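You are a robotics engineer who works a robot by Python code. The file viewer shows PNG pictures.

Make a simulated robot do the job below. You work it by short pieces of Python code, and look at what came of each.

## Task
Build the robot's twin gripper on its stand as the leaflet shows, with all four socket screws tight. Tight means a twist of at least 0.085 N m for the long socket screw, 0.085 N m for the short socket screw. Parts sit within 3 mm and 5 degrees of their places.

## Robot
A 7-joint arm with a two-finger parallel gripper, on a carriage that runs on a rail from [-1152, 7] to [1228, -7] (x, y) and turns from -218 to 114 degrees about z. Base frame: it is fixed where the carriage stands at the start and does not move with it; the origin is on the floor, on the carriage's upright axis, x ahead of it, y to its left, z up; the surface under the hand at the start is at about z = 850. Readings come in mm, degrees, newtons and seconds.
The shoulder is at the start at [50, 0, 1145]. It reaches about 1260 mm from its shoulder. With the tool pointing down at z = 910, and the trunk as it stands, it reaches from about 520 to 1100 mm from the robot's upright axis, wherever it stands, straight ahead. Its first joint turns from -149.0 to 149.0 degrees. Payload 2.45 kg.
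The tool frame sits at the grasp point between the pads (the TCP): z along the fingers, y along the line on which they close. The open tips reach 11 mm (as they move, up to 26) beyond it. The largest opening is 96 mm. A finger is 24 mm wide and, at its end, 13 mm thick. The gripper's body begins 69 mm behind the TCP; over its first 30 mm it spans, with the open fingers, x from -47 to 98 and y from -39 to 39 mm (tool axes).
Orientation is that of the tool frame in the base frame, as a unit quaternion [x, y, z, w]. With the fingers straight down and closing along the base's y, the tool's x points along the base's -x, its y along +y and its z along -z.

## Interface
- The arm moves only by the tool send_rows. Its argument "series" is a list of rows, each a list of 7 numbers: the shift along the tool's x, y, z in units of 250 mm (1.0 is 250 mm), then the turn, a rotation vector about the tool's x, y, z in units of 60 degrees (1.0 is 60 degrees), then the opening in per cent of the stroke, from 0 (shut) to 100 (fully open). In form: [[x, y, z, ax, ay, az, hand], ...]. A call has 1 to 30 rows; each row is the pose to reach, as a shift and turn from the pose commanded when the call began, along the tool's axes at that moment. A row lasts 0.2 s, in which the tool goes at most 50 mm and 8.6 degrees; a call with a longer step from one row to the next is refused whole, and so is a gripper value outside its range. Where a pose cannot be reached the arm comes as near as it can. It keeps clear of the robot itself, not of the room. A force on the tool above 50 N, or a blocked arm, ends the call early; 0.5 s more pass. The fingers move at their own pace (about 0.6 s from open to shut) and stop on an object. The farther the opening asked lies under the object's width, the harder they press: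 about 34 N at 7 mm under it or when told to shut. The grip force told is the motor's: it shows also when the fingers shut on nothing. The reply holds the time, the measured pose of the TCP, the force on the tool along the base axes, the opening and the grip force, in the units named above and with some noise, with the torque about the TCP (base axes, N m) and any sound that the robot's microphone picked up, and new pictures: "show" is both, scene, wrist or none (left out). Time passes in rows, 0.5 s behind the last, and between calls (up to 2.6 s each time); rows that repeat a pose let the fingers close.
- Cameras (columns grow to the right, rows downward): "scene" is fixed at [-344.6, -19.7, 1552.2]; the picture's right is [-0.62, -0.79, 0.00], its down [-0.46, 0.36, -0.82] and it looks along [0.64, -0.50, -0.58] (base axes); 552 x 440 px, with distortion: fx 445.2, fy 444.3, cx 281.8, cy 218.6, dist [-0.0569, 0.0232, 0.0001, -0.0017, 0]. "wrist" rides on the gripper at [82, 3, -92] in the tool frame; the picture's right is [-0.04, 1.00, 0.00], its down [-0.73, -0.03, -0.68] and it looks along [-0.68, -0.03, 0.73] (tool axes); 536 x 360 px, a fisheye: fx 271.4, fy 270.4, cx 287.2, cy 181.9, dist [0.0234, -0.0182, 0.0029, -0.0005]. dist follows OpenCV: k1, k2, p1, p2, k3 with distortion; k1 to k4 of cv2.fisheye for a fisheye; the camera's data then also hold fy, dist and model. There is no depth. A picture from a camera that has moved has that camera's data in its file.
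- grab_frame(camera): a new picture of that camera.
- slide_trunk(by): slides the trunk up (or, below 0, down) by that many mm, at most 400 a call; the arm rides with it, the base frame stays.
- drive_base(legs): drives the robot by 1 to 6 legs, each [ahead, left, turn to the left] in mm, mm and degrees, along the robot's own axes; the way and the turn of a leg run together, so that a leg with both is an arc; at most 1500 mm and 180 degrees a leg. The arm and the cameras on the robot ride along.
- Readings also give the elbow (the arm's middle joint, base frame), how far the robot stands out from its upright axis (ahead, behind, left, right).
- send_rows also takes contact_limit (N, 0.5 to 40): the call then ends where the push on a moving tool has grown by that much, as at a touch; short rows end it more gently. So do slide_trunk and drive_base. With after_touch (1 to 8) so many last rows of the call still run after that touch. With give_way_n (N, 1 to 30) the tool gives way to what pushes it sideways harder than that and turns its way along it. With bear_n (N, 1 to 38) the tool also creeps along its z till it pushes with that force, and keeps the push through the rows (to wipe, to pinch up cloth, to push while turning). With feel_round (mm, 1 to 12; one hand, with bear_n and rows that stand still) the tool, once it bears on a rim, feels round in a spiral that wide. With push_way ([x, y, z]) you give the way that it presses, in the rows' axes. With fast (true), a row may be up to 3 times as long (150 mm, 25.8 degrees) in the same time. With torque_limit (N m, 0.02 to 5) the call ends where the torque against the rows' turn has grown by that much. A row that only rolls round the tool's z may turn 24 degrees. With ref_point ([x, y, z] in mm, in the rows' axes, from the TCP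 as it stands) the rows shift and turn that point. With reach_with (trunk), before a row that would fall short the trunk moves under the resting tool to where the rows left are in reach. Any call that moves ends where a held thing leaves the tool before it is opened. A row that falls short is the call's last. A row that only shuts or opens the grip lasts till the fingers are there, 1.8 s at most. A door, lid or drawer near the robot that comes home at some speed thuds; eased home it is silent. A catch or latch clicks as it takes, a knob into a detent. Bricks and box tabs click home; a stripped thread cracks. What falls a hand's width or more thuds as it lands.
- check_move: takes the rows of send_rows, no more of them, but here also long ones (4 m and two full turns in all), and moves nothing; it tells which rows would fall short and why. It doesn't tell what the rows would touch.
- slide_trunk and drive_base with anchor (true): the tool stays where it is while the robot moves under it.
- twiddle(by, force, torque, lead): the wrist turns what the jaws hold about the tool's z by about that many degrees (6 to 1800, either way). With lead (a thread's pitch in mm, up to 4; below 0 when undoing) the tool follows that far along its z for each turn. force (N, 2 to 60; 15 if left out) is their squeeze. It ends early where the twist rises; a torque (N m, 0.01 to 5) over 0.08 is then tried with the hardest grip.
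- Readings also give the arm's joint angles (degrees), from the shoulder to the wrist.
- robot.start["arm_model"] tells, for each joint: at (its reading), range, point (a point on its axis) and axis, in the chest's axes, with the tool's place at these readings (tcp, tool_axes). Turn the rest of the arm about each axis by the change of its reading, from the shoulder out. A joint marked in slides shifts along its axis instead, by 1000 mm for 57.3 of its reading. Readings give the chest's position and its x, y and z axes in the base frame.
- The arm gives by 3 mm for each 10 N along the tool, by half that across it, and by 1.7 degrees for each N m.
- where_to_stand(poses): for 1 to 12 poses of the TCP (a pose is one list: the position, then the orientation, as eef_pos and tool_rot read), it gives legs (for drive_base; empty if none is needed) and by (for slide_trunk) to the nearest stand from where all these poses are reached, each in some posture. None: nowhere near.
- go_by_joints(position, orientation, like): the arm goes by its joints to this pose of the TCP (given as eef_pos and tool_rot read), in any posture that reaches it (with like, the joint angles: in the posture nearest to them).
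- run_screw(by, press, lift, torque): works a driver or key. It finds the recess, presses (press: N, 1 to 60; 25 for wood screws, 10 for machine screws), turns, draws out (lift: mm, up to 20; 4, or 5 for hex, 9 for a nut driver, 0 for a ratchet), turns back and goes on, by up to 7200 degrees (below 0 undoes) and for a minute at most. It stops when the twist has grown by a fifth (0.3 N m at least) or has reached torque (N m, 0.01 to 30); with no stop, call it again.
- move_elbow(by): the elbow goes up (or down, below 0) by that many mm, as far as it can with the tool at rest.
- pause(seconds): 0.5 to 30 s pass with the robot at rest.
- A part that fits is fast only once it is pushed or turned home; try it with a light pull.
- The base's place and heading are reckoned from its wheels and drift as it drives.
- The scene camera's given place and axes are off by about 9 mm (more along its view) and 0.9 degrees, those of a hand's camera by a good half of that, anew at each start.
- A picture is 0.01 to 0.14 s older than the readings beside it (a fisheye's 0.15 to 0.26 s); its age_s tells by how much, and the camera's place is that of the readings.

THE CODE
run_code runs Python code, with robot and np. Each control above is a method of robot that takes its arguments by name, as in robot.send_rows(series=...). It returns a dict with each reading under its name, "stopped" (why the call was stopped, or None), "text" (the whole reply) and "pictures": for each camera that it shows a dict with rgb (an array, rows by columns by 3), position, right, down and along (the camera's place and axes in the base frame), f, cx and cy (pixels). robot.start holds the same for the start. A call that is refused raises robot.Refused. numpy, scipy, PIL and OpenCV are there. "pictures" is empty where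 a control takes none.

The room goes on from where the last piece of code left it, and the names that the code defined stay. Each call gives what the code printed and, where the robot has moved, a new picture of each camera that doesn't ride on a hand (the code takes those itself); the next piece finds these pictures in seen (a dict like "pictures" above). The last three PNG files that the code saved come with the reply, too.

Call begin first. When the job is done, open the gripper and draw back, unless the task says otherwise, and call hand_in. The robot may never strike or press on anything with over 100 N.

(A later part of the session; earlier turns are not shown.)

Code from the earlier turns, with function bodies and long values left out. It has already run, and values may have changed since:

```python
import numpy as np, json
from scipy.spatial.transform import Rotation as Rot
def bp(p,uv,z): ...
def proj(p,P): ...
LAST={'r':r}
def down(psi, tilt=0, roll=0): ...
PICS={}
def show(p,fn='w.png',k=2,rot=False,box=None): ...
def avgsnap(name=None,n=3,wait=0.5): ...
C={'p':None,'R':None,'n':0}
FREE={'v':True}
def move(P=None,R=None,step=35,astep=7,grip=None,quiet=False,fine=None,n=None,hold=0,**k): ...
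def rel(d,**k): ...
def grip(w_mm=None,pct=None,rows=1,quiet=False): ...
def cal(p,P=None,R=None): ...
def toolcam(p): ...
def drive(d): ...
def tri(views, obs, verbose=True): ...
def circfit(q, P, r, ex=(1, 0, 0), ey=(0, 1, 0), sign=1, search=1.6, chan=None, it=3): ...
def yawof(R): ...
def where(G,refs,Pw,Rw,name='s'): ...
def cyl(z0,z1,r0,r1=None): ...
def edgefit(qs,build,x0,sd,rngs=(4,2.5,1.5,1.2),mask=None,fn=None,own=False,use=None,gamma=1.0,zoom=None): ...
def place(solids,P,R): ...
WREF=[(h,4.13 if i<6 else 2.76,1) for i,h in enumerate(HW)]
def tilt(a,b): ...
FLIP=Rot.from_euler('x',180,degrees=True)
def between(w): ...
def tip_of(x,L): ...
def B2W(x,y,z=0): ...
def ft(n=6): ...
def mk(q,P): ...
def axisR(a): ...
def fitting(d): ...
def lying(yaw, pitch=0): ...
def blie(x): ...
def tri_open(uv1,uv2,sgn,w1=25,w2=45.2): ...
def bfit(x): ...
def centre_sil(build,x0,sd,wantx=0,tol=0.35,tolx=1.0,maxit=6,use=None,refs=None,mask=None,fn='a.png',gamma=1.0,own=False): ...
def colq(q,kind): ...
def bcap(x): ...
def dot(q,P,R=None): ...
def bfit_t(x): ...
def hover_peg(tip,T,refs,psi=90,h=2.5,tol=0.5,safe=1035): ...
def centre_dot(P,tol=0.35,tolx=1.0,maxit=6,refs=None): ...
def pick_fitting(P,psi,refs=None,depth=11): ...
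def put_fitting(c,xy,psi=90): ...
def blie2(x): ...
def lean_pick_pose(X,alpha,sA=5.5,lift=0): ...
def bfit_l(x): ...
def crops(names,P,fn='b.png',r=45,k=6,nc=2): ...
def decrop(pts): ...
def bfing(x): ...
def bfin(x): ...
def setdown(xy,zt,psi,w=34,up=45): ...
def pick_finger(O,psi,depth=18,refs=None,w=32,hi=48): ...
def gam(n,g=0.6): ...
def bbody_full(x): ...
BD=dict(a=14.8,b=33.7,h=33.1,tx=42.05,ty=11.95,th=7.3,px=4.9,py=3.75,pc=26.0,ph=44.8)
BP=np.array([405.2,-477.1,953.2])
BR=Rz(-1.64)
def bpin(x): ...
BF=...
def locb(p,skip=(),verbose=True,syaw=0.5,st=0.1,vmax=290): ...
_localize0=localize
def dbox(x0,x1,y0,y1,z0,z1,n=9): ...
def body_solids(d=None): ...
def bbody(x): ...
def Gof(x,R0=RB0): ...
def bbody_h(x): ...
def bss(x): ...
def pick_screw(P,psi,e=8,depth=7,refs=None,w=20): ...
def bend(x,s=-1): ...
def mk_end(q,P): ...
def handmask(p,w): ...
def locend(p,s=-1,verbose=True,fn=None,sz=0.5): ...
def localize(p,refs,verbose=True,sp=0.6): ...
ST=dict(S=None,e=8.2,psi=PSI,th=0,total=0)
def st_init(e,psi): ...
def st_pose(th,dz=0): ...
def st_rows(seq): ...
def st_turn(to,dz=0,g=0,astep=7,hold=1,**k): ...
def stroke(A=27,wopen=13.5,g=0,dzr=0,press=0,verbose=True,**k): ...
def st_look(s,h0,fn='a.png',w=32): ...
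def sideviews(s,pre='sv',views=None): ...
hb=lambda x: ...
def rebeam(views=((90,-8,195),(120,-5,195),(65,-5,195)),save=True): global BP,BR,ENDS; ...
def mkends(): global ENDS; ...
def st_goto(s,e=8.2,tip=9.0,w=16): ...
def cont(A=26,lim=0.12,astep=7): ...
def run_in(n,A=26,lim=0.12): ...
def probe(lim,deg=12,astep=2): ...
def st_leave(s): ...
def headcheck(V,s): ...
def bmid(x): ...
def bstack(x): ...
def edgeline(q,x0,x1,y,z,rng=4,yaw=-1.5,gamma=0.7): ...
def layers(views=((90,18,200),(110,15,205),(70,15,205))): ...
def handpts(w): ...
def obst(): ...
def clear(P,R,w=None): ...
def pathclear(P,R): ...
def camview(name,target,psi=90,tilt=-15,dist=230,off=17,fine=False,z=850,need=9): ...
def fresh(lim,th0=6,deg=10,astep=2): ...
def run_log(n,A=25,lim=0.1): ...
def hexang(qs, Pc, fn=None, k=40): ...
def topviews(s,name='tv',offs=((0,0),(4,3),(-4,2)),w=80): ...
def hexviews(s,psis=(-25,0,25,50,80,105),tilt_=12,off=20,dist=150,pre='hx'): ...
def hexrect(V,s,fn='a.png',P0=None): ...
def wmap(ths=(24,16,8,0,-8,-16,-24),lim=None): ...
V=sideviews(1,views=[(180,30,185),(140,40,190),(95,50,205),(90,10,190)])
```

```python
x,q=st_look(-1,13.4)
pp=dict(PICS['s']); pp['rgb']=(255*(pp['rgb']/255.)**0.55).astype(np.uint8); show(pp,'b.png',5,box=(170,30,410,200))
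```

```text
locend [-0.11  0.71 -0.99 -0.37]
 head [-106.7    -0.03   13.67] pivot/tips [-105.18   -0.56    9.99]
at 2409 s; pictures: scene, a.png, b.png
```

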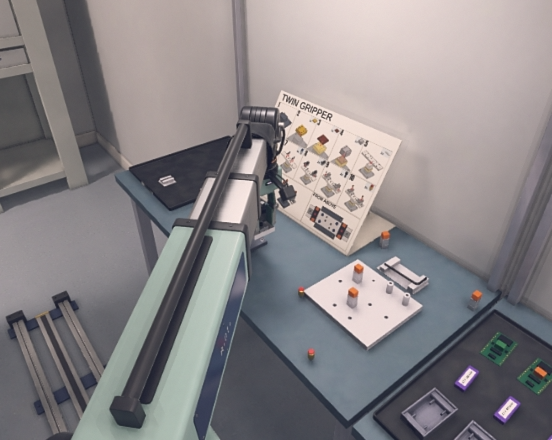

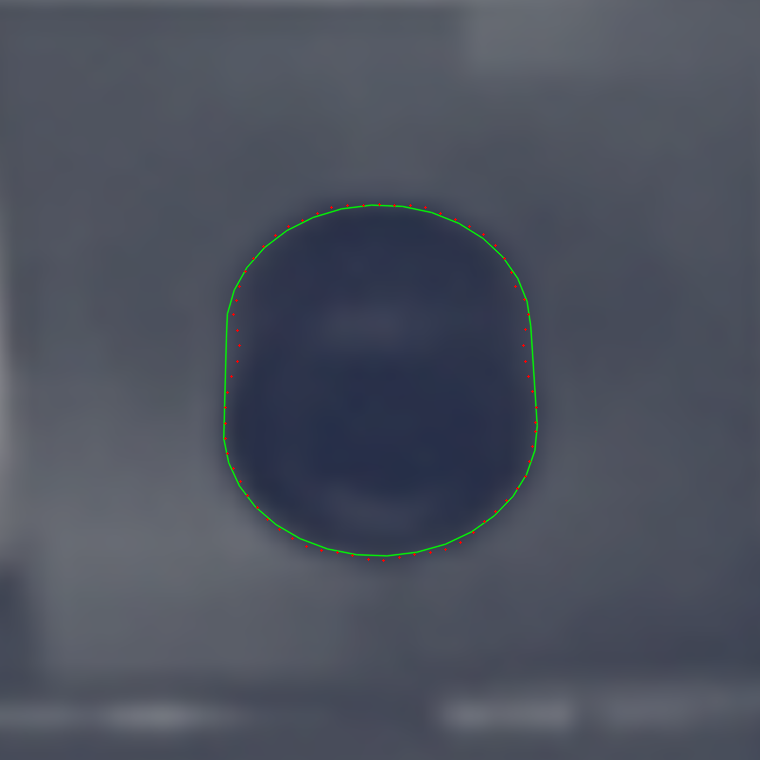

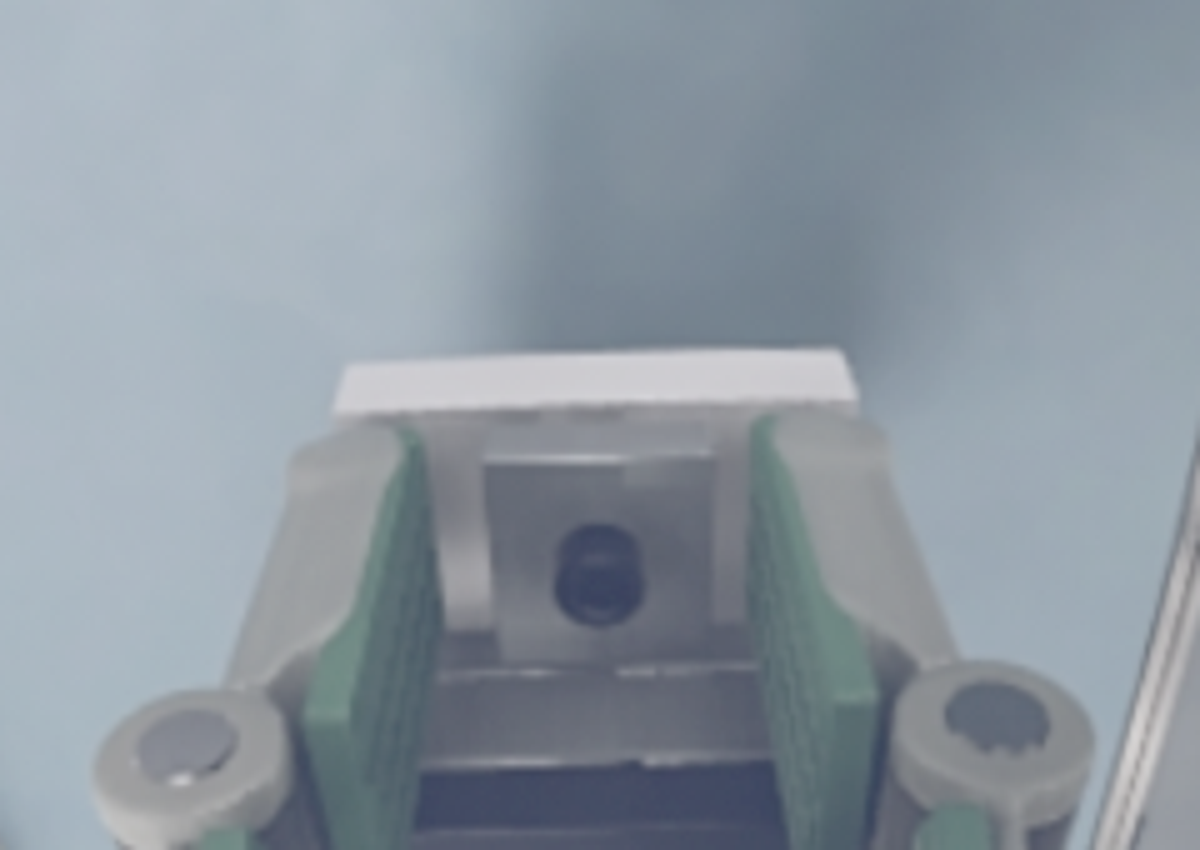

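```python
grip(14,quiet=True); r=st_turn(0,dz=-1.0,g=100*14/96,contact_limit=3); print(r['eef_pos'],r['stopped'])
for lim,th0 in ((0.12,5),(0.14,4),(0.14,3)):
    grip(14,quiet=True); st_turn(th0,g=100*14/96,astep=8,hold=1); r=grip(pct=0,rows=2,quiet=True); F,T=ft(4)
    if r['grip_width']<8: print('missed',F); continue
    r=st_turn(th0-6,hold=0,astep=1.0,torque_limit=lim); print(lim,'base',T[2].round(3),F,'w',r['grip_width'],'turned %.1f'%(th0-ST['th']),'STOP' if r['stopped'] else 'ran',r['wrist_force'])
wmap()
st_leave(-1); rebeam()
```

```text
[291.2, -475.4, 988.3] None
0.12 base 0.035 [-0.11  0.32  0.48] w 8.7 turned 0.4 STOP [1.1, 0.7, -0.1]
0.14 base 0.07 [-0.28  0.73  0.44] w 8.7 turned 1.4 STOP [0.1, 0.0, 1.1]
0.14 base 0.02 [0.07 0.03 0.8 ] w 8.8 turned 0.7 STOP [0.5, -0.6, 1.6]
24:9.4 | 16:9.1 | 8:8.8 | 0:9.3 | -8:9.6 | -16:10.3 | -24:10.1
bm0 [ 400.9 -475.9 1042.3] dist 195
 n 2 6 [ 405.74 -477.45  953.08] yaw -0.58 tilt [0.03 0.03]
bm1 [ 399.4 -475.2 1046.4] dist 195
 n 2 6 [ 405.66 -477.55  953.43] yaw -0.52 tilt [0.06 0.02]
bm2 [ 404.9 -470.9 1043.6] dist 195
 n 3 6 [ 405.68 -477.4   951.79] yaw -0.53 tilt [0.09 0.04]
beam [ 405.69 -477.47  953.2 ] -0.5431811439323702
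at 2460 s; pictures: scene
```

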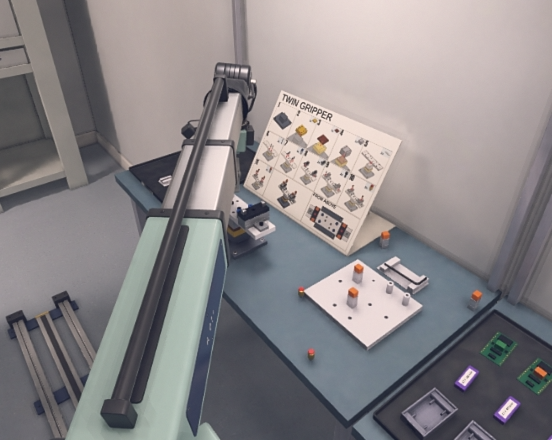

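```python
move([400,-470,1075],quiet=True); move([160,-460,1060],down(90),quiet=True,grip=100*50/96); r=drive(-100)
move([160,-460,1000],down(90),quiet=True)
V=[]
for i,(ps,ti,di) in enumerate([(90,15,170),(130,15,170),(45,15,175),(90,-5,170)]):
    V.append(camview('rf%d'%i,(154.4,-474,864),psi=ps,tilt=ti,dist=di,off=12))
qs=[_localize0(p,WREF) for p in V]
crops(['rf0','rf1','rf2','rf3'],(154.4,-474,862),r=32,k=8)
```

```text
t=2464.0 pos [59.0, -458.0, 1059.8] yaw 89.7 z [0.001, -0.001, -1.0] F [0.0, 0.1, 0.3] T [0.0, 0.01, 0.01] w 50.2 g 0.0  
[-307.6, 2.5, 0.4] [-309.4, 2.5, 1155.2]
rf0 [ 153.  -454.3  914.1] dist 170
rf1 [ 137.5 -462.5  913.3] dist 170
rf2 [ 168.9 -455.4  919. ] dist 175
rf3 [ 152.4 -473.6  919.2] dist 170
 loc n=5 corr [-0.28  0.06 -0.03] px 0.15
 loc n=6 corr [-0.14 -0.14  0.42] px 0.10
 loc n=2 corr [-0.19  0.47 -0.09] px 0.07
 loc n=5 corr [-0.28  0.69 -0.63] px 0.11
at 2475 s; pictures: scene, b.png
```

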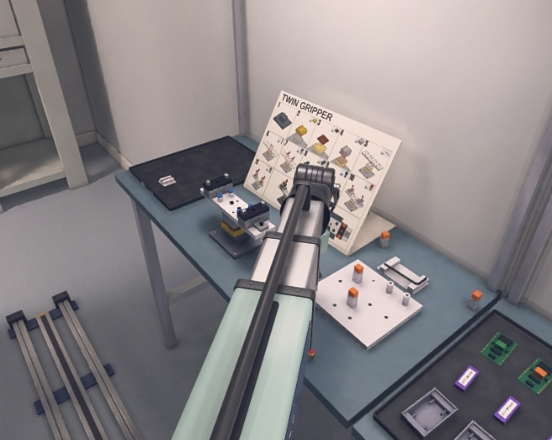

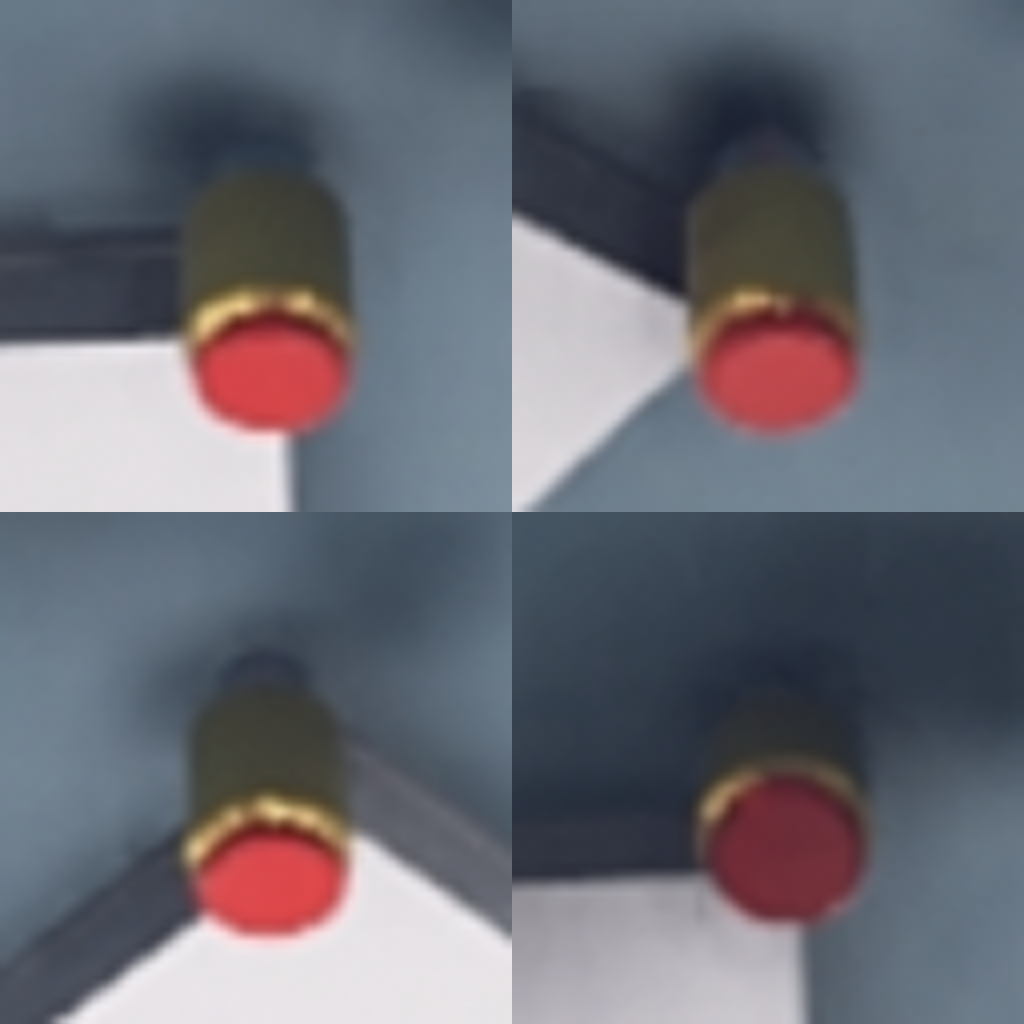

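```python
def bred_full(x):
    # X,Y,Ztop, cap r, cap h, body r, body bottom, stub r, L
    return place([cyl(-x[4],0,x[3]),cyl(-x[6],-x[4],x[5]),cyl(-x[8],-x[6],x[7])],x[:3],Rot.identity())
obs={'c':{}}
for i,q in enumerate(qs):
    c,r_,e=circfit(q,[154.4,-474,874.1],5.3,sign=-1,chan=[1,-0.3,-0.3],search=2.0,it=4); print(c,r_,e); obs['c'][i]=proj(q,c)[0]
t=tri(V,obs)
x=edgefit(qs,bred_full,[*t['c'],5.3,3,6.2,17,3.6,24.1],[0.5,0.5,0.5,1,1.5,1,2,1,0],gamma=0.7,rngs=(3,2,1.2),fn='a.png'); print(x); XR=x
print(bp(qs[3],decrop([(802,930)])[3],863.25),bp(qs[3],decrop([(600,879)])[3],863.25))
```

```text
[ 154.76 -474.71  874.1 ] 5.218862168842824 0.15327520220133106
[ 155.08 -474.97  874.1 ] 5.498693517900721 0.051231058243249805
[ 154.25 -474.4   874.1 ] 5.23207967527752 0.09480653507846393
[ 154.44 -473.22  874.1 ] 6.124291930948242 0.26265283027166575
c [ 154.83 -474.3   874.51] max px err 0.08
[ 154.5  -474.41  874.63    5.36    4.49    6.39   16.4     3.56   24.1 ]
[[ 155.73 -486.5   863.25]] [[ 140.17 -481.15  863.25]]
at 2475 s; pictures: a.png
```

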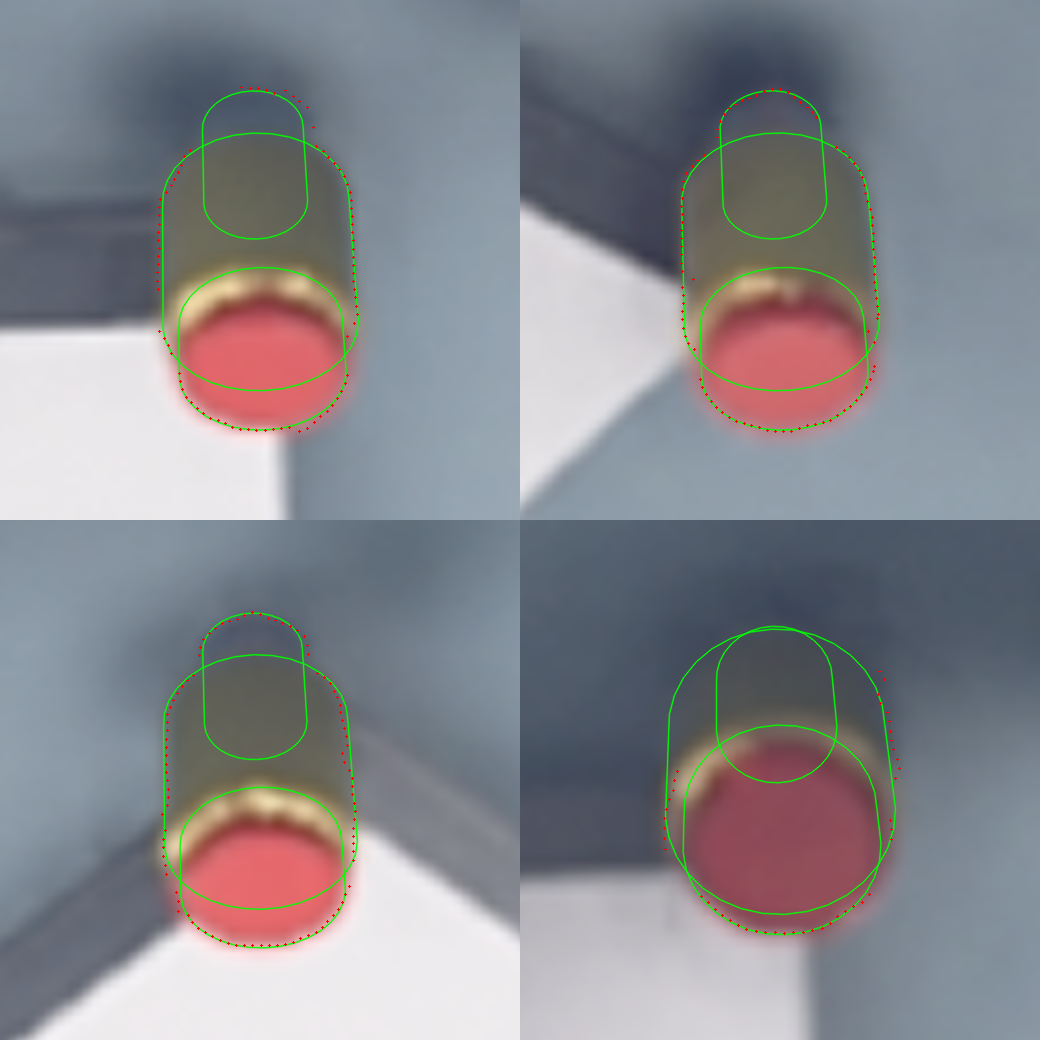

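```python
RD=[5.35,2.5,6.4,16.8,3.6,24.5]
def bred(x): return bred_full([*x[:3],*RD])
def bredcap(x): return place([cyl(-2.3,0,5.4)],x[:3],Rot.identity())
def centre_red(P,tol=0.35,tolx=1.0,maxit=6,refs=None):
    FREE['v']=False; P=np.array(P,float)
    for it in range(maxit):
        p=avgsnap('g',n=3); q=localize(p,refs,verbose=False) if refs else cal(p)
        c1=edgefit([colq(q,'red')],bredcap,P,[3,3,0],rngs=(6,3,2) if it==0 else (3,2))
        c2=edgefit([q],bred,c1,[1,1,0],rngs=(1.5,1.2),gamma=0.7,use=[0,1],fn='a.png'); c=(c1+c2)/2; P=c
        o=q['Rt'].inv().apply(c-q['P']); print(' cap',c,'diff',q['Rt'].inv().apply(c1-c2)[:2],'in tool',o); d=np.array([o[0],o[1],0])
        if (abs(d[1])<tol+0.04*it and abs(d[0])<tolx) or it==maxit-1: break
        rel(q['Rt'].apply(d*[abs(d[0])>0.5*tolx,1 if it==0 else 0.8,0])*[1,1,0],step=1.5,quiet=True)
    FREE['v']=True; return c,o,q
def over_red(P,psi,refs=None,depth=9.3):
    FREE['v']=True
    move([P[0],P[1],P[2]+55],down(psi),grip=100*26/96,quiet=True); move([P[0],P[1],P[2]+40],step=6,quiet=True); move([P[0],P[1],P[2]+33],step=2,contact_limit=4,quiet=True)
    c,o,q=centre_red(P,tol=0.7,refs=refs)
    FREE['v']=False; r=rel([0,0,-(o[2]-(26.7-depth))],step=1.5,contact_limit=3); assert not r['stopped']
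    return centre_red(c,refs=refs)
c,o,q=over_red([154.6,-474.4,874.5],90,refs=WREF)
show(PICS['g'],'b.png',5,box=(170,30,410,200))
```

```text
cap [ 154.46 -474.43  874.5 ] diff [-0.4  0. ] in tool [-0.08 -0.41 32.19]
t=2481.5 pos [154.7, -473.9, 893.3] yaw 89.8 z [-0.003, 0.003, -1.0] F [0.4, 0.6, -0.6] T [0.01, -0.03, 0.01] w 26.2 g 0.1  
 cap [ 154.39 -474.71  874.5 ] diff [-0.58 -0.04] in tool [-0.26 -0.44 17.8 ]
 cap [ 154.49 -474.51  874.5 ] diff [-0.19  0.17] in tool [-0.01 -0.27 17.78]
at 2483 s; pictures: scene, a.png, b.png
```

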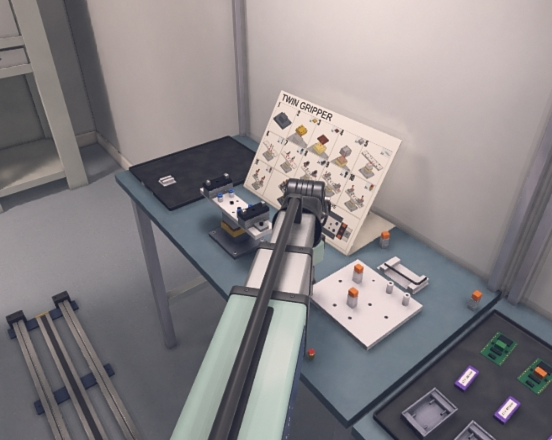

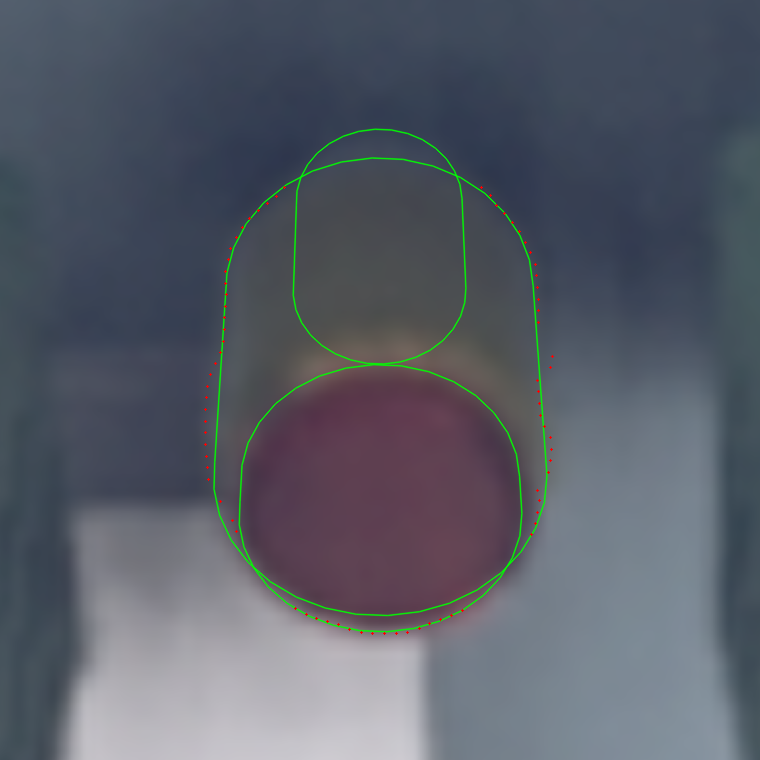

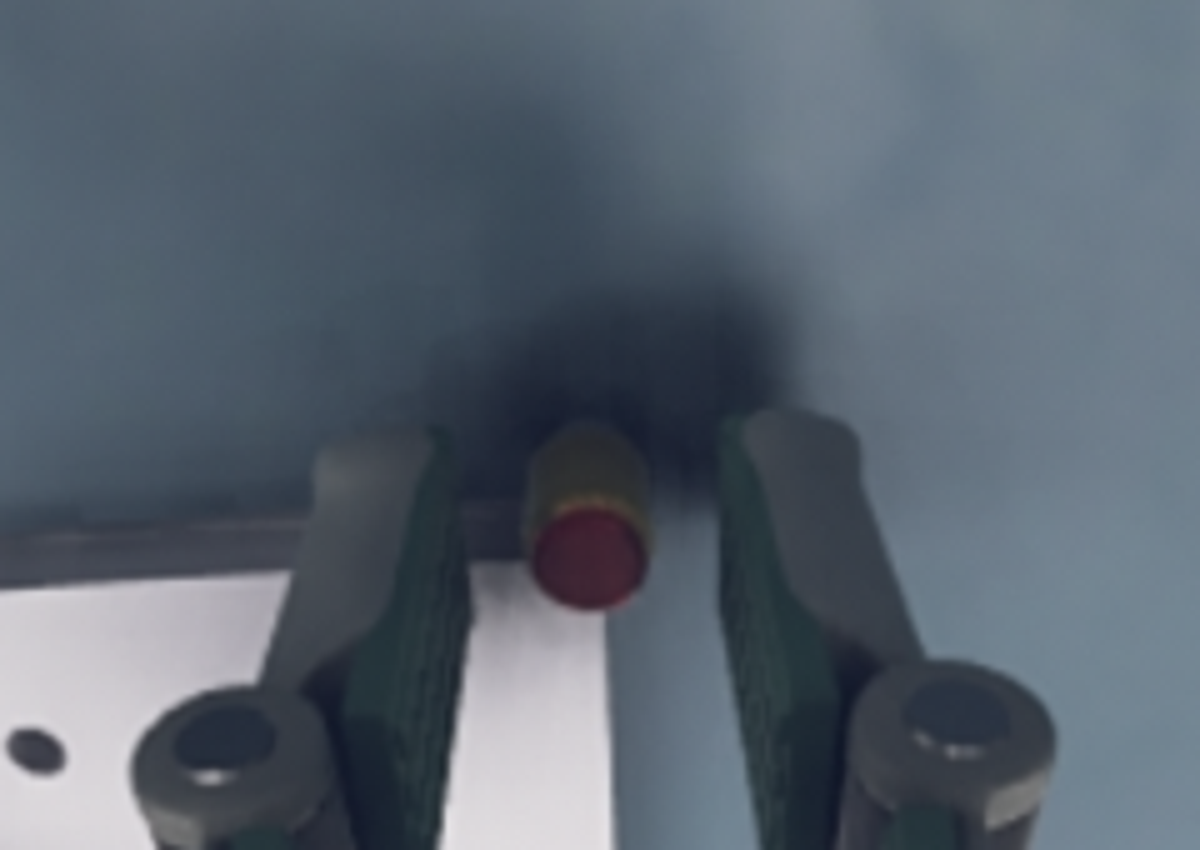

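```python
def bred_t(x): return place([cyl(-RD[1],0,RD[0]),cyl(-RD[3],-RD[1],RD[2]),cyl(-RD[5],-RD[3],RD[4])],x[:3],tilt(x[3],x[4])*FLIP)
def take_red(o,away=(0,2,0),look=(120,-500,935)):
    grip(17.5,quiet=True); grip(pct=0,rows=2)
    FREE['v']=False; rel(np.array(away)*0.5+[0,0,3],step=1,contact_limit=4,quiet=True); rel(np.array(away)+[0,0,16],step=3,contact_limit=5); FREE['v']=True
    move([*C['p'][:2],look[2]+10],step=10,quiet=True); move(look,down(90),quiet=True)
    p=avgsnap('h',n=4); show(p,'b.png',5,box=(170,30,410,200)); qh=toolcam(p)
    x=edgefit([qh],bred_t,[o[0],0,o[2],0,0],[1.5,0.5,0.2,2,2],mask=between(LAST['r']['grip_width']),gamma=0.8,fn='a.png',rngs=(2.5,1.5,1.2)); print(x,tip_of(x,RD[5])); return x
xr=take_red(o,look=(132,-530,925))
```

```text
t=2484.1 pos [154.7, -473.9, 893.5] yaw 89.8 z [-0.003, 0.003, -1.0] F [-0.15, 0.35, 0.32] T [0.03, 0.0, -0.01] w 12.2 g 34.5  
t=2487.0 pos [154.4, -471.5, 910.3] yaw 89.8 z [-0.003, 0.003, -1.0] F [-0.3, -0.1, 0.0] T [-0.01, -0.01, -0.01] w 12.2 g 33.7  
[ 0.39 -0.12 17.76  1.14 -4.63] [-1.59 -0.6  42.18]
at 2490 s; pictures: scene, b.png, a.png
```

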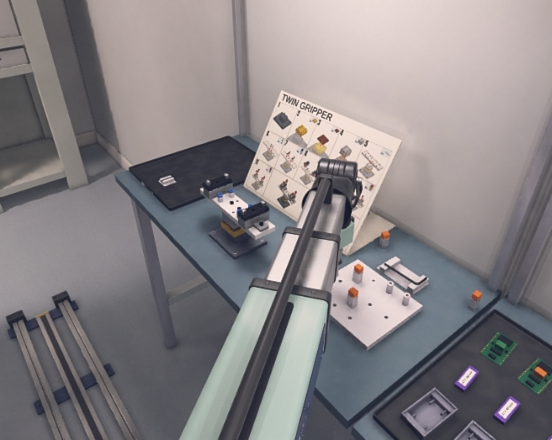

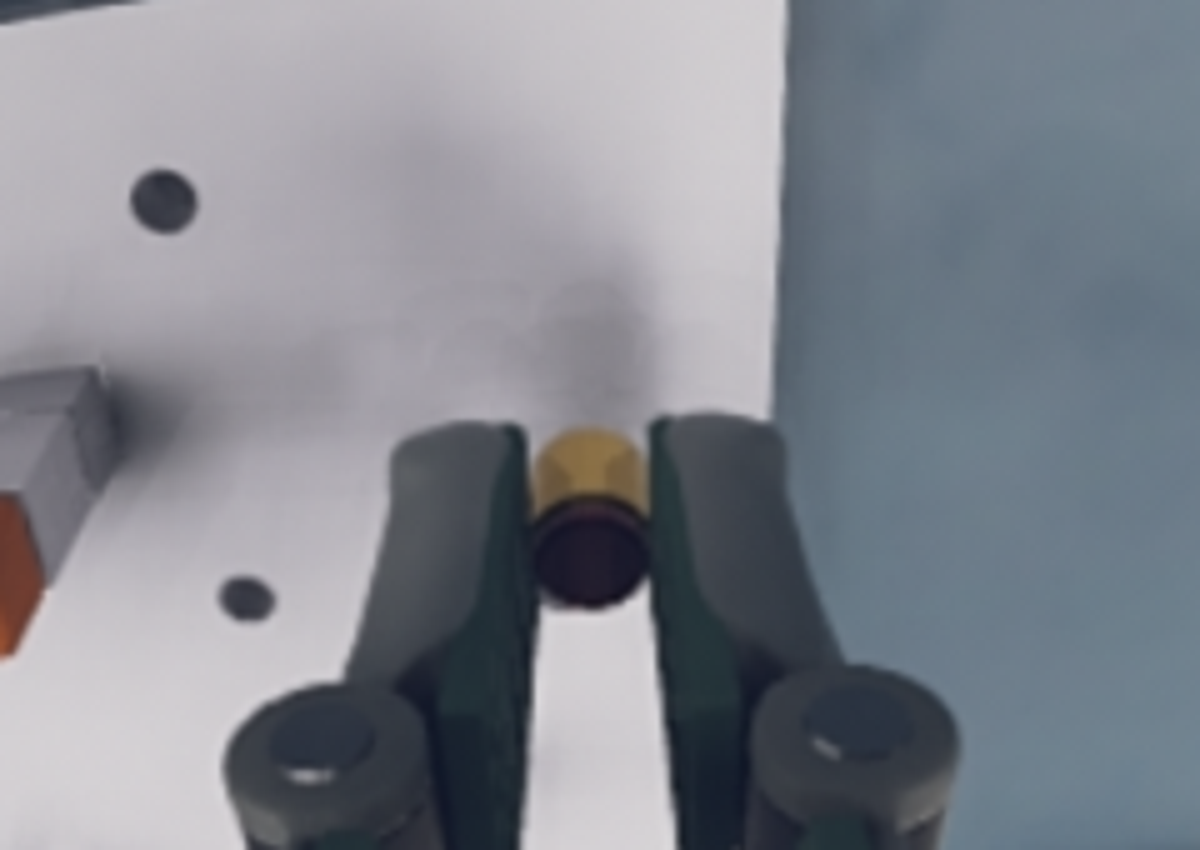

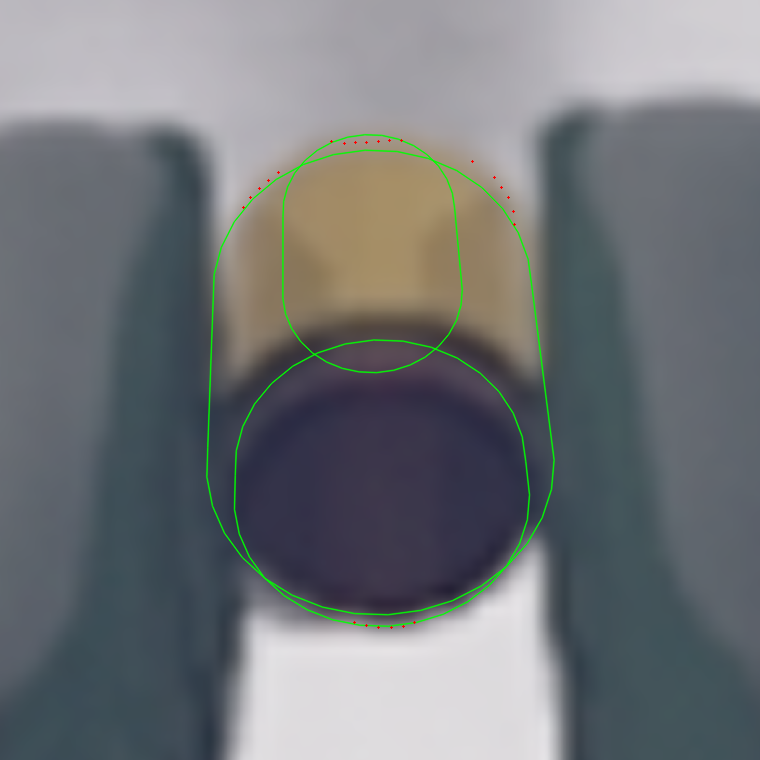

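```python
def red_inhand(o,p=None):
    p=p or PICS['h']; qh=toolcam(p)
    b=lambda x: bred_t(x)[:2]
    x=edgefit([qh],b,[o[0],0,o[2],0,0],[1.5,0.5,0.2,1.5,2],mask=between(LAST['r']['grip_width']),gamma=0.8,fn='a.png',rngs=(2.5,1.5,1.2)); print(x,tip_of(x,RD[5])); return x
xr=red_inhand(o)
move([*C['p'][:2],1075],quiet=True); move([230,-480,1075],quiet=True); r=drive(170)
SV={}
for s in(-1,1):
    SV[s]=[camview('t%+d_%d'%(s,i),B2W(s*72,0,33),psi=ps,tilt=ti,dist=di,off=16,need=24) for i,(ps,ti,di) in enumerate([(90,10,175),(90-s*35,10,175),(90+s*35,8,175),(90+s*75,5,175)])]
crops([gam('t%+d_%d'%(s,i),0.7) for s in (-1,) for i in range(4)],B2W(-77,0,33),r=70,k=4)
```

```text
[ 0.14 -0.11 17.8  -0.11 -1.61] [-0.55 -0.07 42.29]
t=2494.2 pos [399.6, -481.0, 1075.3] yaw 90.3 z [0.003, -0.008, -1.0] F [0.4, 0.0, 0.4] T [-0.02, -0.02, -0.03] w 12.2 g 33.3  
[-142.6, 1.5, 0.2] [-141.9, 0.1, 1154.8]
t-1_0 [ 330.9 -464.7 1052.8] dist 180
t-1_1 [ 324.9 -469.4 1055.9] dist 180
t-1_2 [ 338.2 -468.  1051.8] dist 180
t-1_3 [ 335.2 -473.1 1052.4] dist 175
t+1_0 [ 474.2 -465.  1052.9] dist 180
t+1_1 [ 481.3 -467.7 1053.8] dist 180
t+1_2 [ 468.9 -472.1 1053.7] dist 180
t+1_3 [ 472.6 -481.1 1052.3] dist 175
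at 2515 s; pictures: scene, a.png, b.png
```

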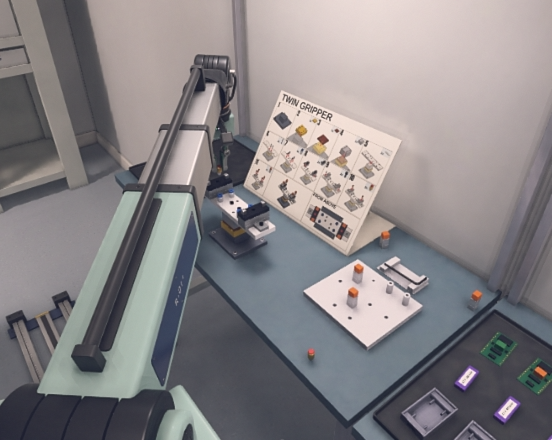

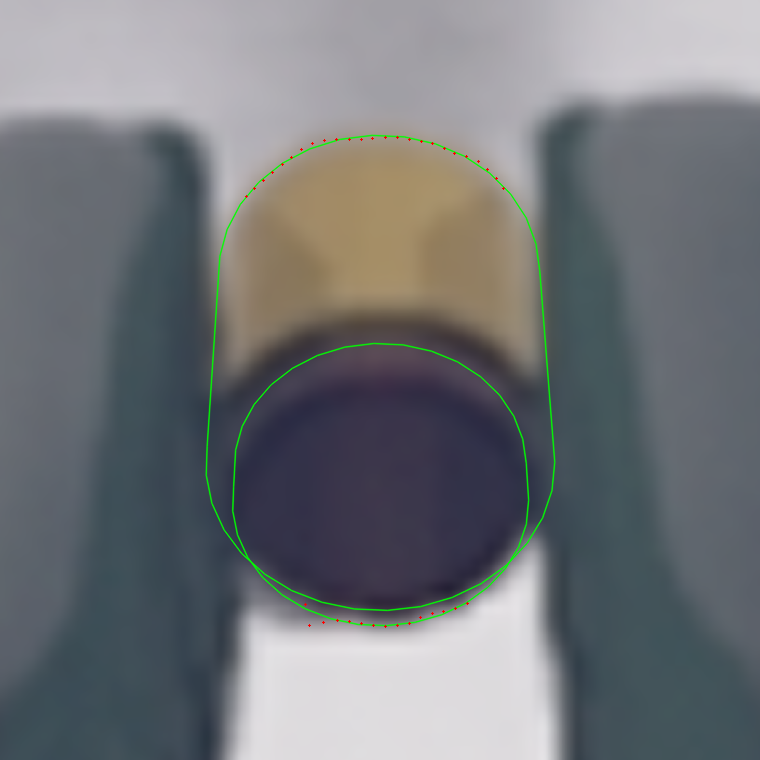

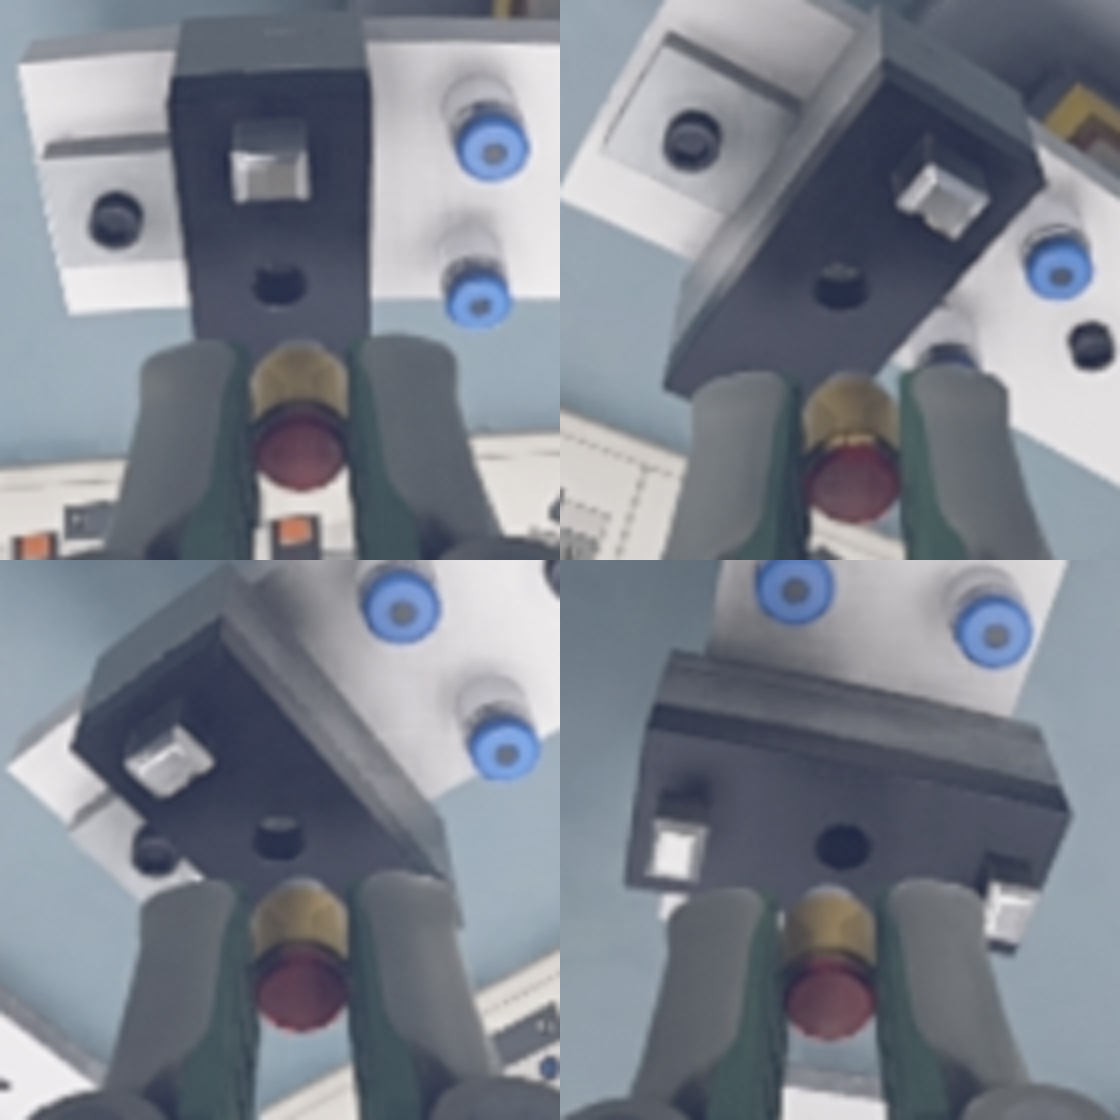

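```python
def hm_mask(p,w):
    hm=handmask(p,w)
    return lambda q,P: hm[np.round(P[:,1]).astype(int).clip(0,359),np.round(P[:,0]).astype(int).clip(0,535)]==0
BPOSE={}
for s in(-1,1):
    qs=[locb(p,skip=('E+','E-'),vmax=112) for p in SV[s]]; y0=yawof(BR)+(180 if s<0 else 0)
    x=edgefit(qs,bbody,[*B2W(s*77.5,0,0.15),y0],[1,1,0.5,1],rngs=(2,1.5,1.2),gamma=0.7,mask=hm_mask(SV[s][0],12.2),use=[0],fn='a.png' if s<0 else 'b.png'); L=BR.inv().apply(x[:3]-BP); print(s,L,x[3]-y0); BPOSE[s]=(L,x[3]-y0)
    for q in qs:
        c,r_,e=circfit(q,B2W(s*77.5,0,33.25),4.3); print('   hole',BR.inv().apply(c-BP),round(r_,2),round(e,2))
```

```text
locb ['D1', 'D2', 'b-1-1', 'b-1+1', 'b+1-1', 'b+1+1'] corr [0.06 0.74 0.52] [-0.02 -0.01  0.03] px 0.10
 locb ['D1', 'b-1+1'] corr [-0.67  1.25 -0.79] [-0.   -0.01  0.06] px 0.04
 locb ['D1', 'D2', 'b-1-1', 'b-1+1', 'b+1-1'] corr [-0.28 -0.13  0.59] [-0.05 -0.02 -0.06] px 0.19
 locb ['b-1-1', 'b-1+1'] corr [0.14 1.06 0.43] [-0.01  0.01  0.02] px 0.08
-1 [-77.65   0.3   -0.03] -0.07506462593084962
   hole [-77.56   0.07  33.25] 4.34 0.11
   hole [-77.1   -0.12  33.25] 3.97 0.35
   hole [-78.11  -0.27  33.25] 3.95 0.34
   hole [-77.91   0.42  33.25] 4.39 0.08
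 locb ['D1', 'D2', 'b-1+1', 'b+1-1', 'b+1+1'] corr [-0.45 -0.    1.1 ] [-0.    0.01  0.05] px 0.08
 locb ['b+1+1'] corr [-0.69  0.03  0.33] [ 0.   -0.01  0.1 ] px 0.01
 locb ['D2', 'b-1-1', 'b+1-1', 'b+1+1'] corr [-0.02  0.29  0.57] [-0.02 -0.02  0.08] px 0.11
 locb ['D2', 'b+1-1', 'b+1+1'] corr [ 0.19  0.71 -0.58] [-0.01  0.    0.25] px 0.14
1 [77.68  0.29  0.  ] -0.2936553626569609
   hole [77.59 -0.16 33.25] 4.25 0.11
   hole [77.23 -0.16 33.25] 4.18 0.16
   hole [78.36 -0.39 33.25] 3.81 0.15
   hole [78.42 -0.04 33.25] 3.36 0.16
at 2515 s; pictures: a.png, b.png
```

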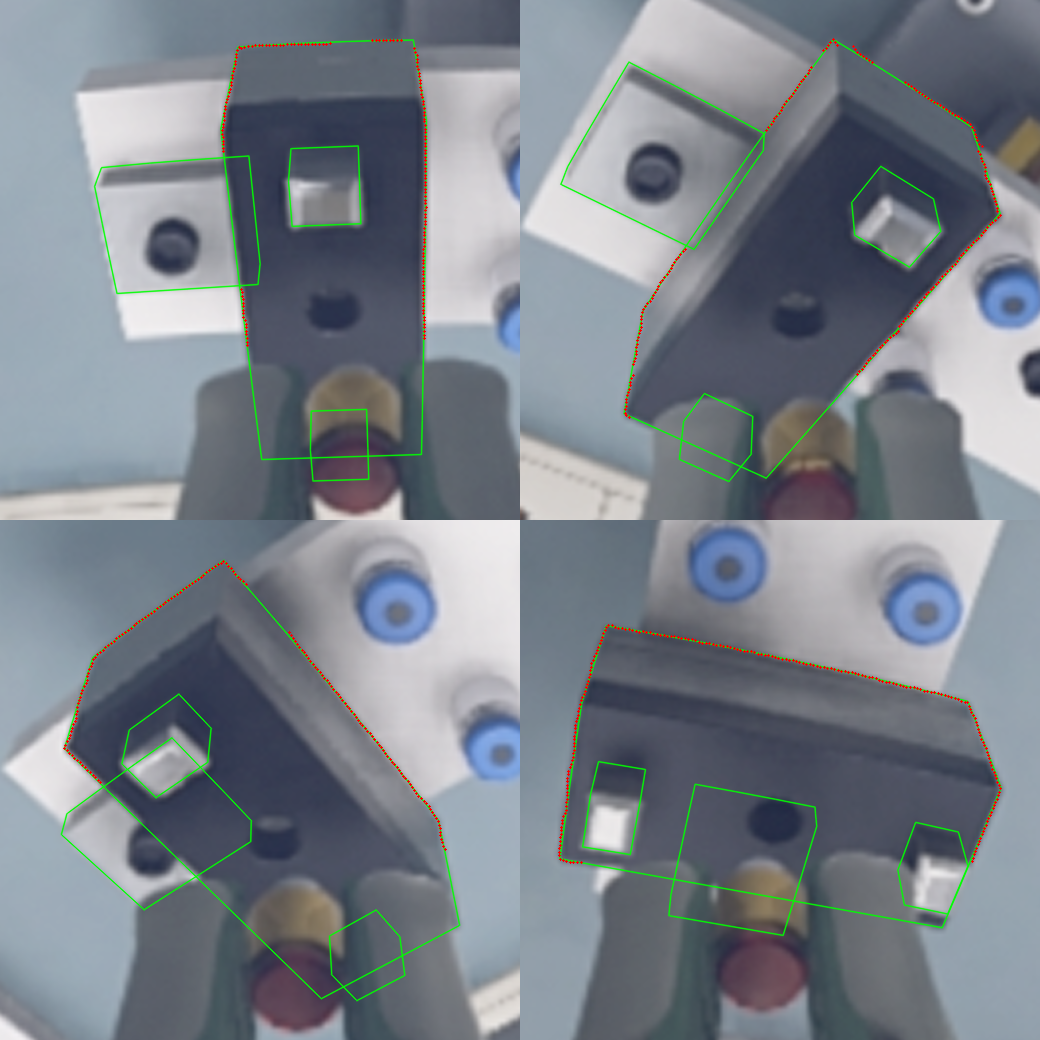

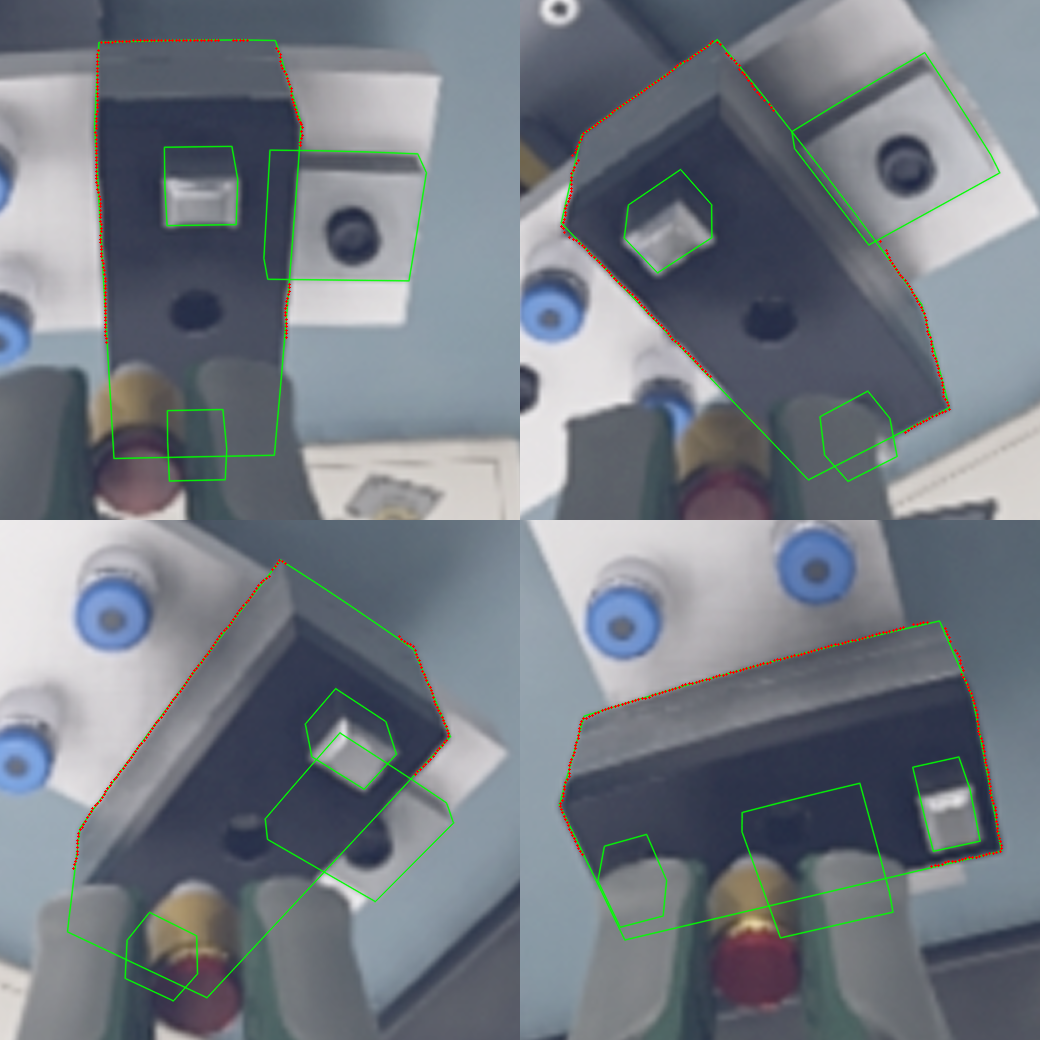

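```python
_locb0=locb
def locb(p,skip=(),**k):
    hm=handmask(p,LAST['r']['grip_width']); q=cal(p); sk=list(skip)
    for n,(L,r,ch) in BF.items():
        u,v=np.round(proj(q,B2W(*L))[0]).astype(int)
        if 0<=u<536 and 0<=v<360 and hm[max(v-3,0):v+4,max(u-3,0):u+4].any(): sk.append(n)
    return _locb0(p,skip=sk,**k)
RF={'skip':('E+','E-'),'syaw':0.2}
BODY={-1:77.6,1:77.6}; BD['b']=33.95; mkends()
def put_red(tip,s):
    T_=B2W(s*77.6,0,33.2)
    G,q,e=hover_peg(tip,T_,RF,psi=90+yawof(BR),h=2.5,tol=0.4,safe=1060)
    assert np.linalg.norm(e[:2])<0.7
    FREE['v']=False; r=rel([0,0,-11.5],step=0.8,contact_limit=4); d=where(G,RF,T_,Rot.identity()); show(PICS['s'],'a.png',5,box=(170,30,410,200))
    return r,d,G,T_
r,d,G,T_=put_red([-0.3,-0.08,42.3],1)
```

```text
t=2521.2 pos [482.0, -478.0, 1030.3] yaw 89.2 z [-0.003, 0.0, -1.0] F [0.1, 0.1, 0.7] T [0.01, 0.0, 0.01] w 12.2 g 34.3  
 err [0.17 0.64 0.65] [-0.01 -0.2   0.11] n 6
 err [-0.49 -0.36 -0.53] [-0.03 -0.17  0.02] n 6
 err [ 0.54 -0.09 -0.25] [-0.08 -0.2   0.09] n 6
 err [-0.29  0.47 -0.31] [-0.03 -0.17  0.02] n 6
 err [-0.09 -0.81 -0.11] [ 0.01 -0.21  0.11] n 6
 err [-0.28  0.62 -1.31] [-0.01 -0.18  0.1 ] n 6
 err [0.38 0.15 0.74] [-0.02 -0.26  0.08] n 5
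!! ['heard: snap']
t=2532.0 pos [483.4, -479.2, 1023.0] yaw 89.3 z [0.0, 0.003, -1.0] F [-0.7, 0.4, 1.9] T [0.06, -0.08, -0.01] w 12.2 g 34.2 STOP:stopped in row 15: touch ['heard: snap']
 locb ['D1', 'D2', 'b-1-1', 'b-1+1', 'b+1-1', 'b+1+1'] corr [ 0.07  1.5  -0.13] [-0.01  0.03  0.07] px 0.12
 part-target [ 0.   -0.07 -6.24] rot [ 0.1   0.11 -0.06] F [-0.46, 0.22, 0.14] T [0.02, -0.07, 0.0]
at 2533 s; pictures: scene, a.png
```

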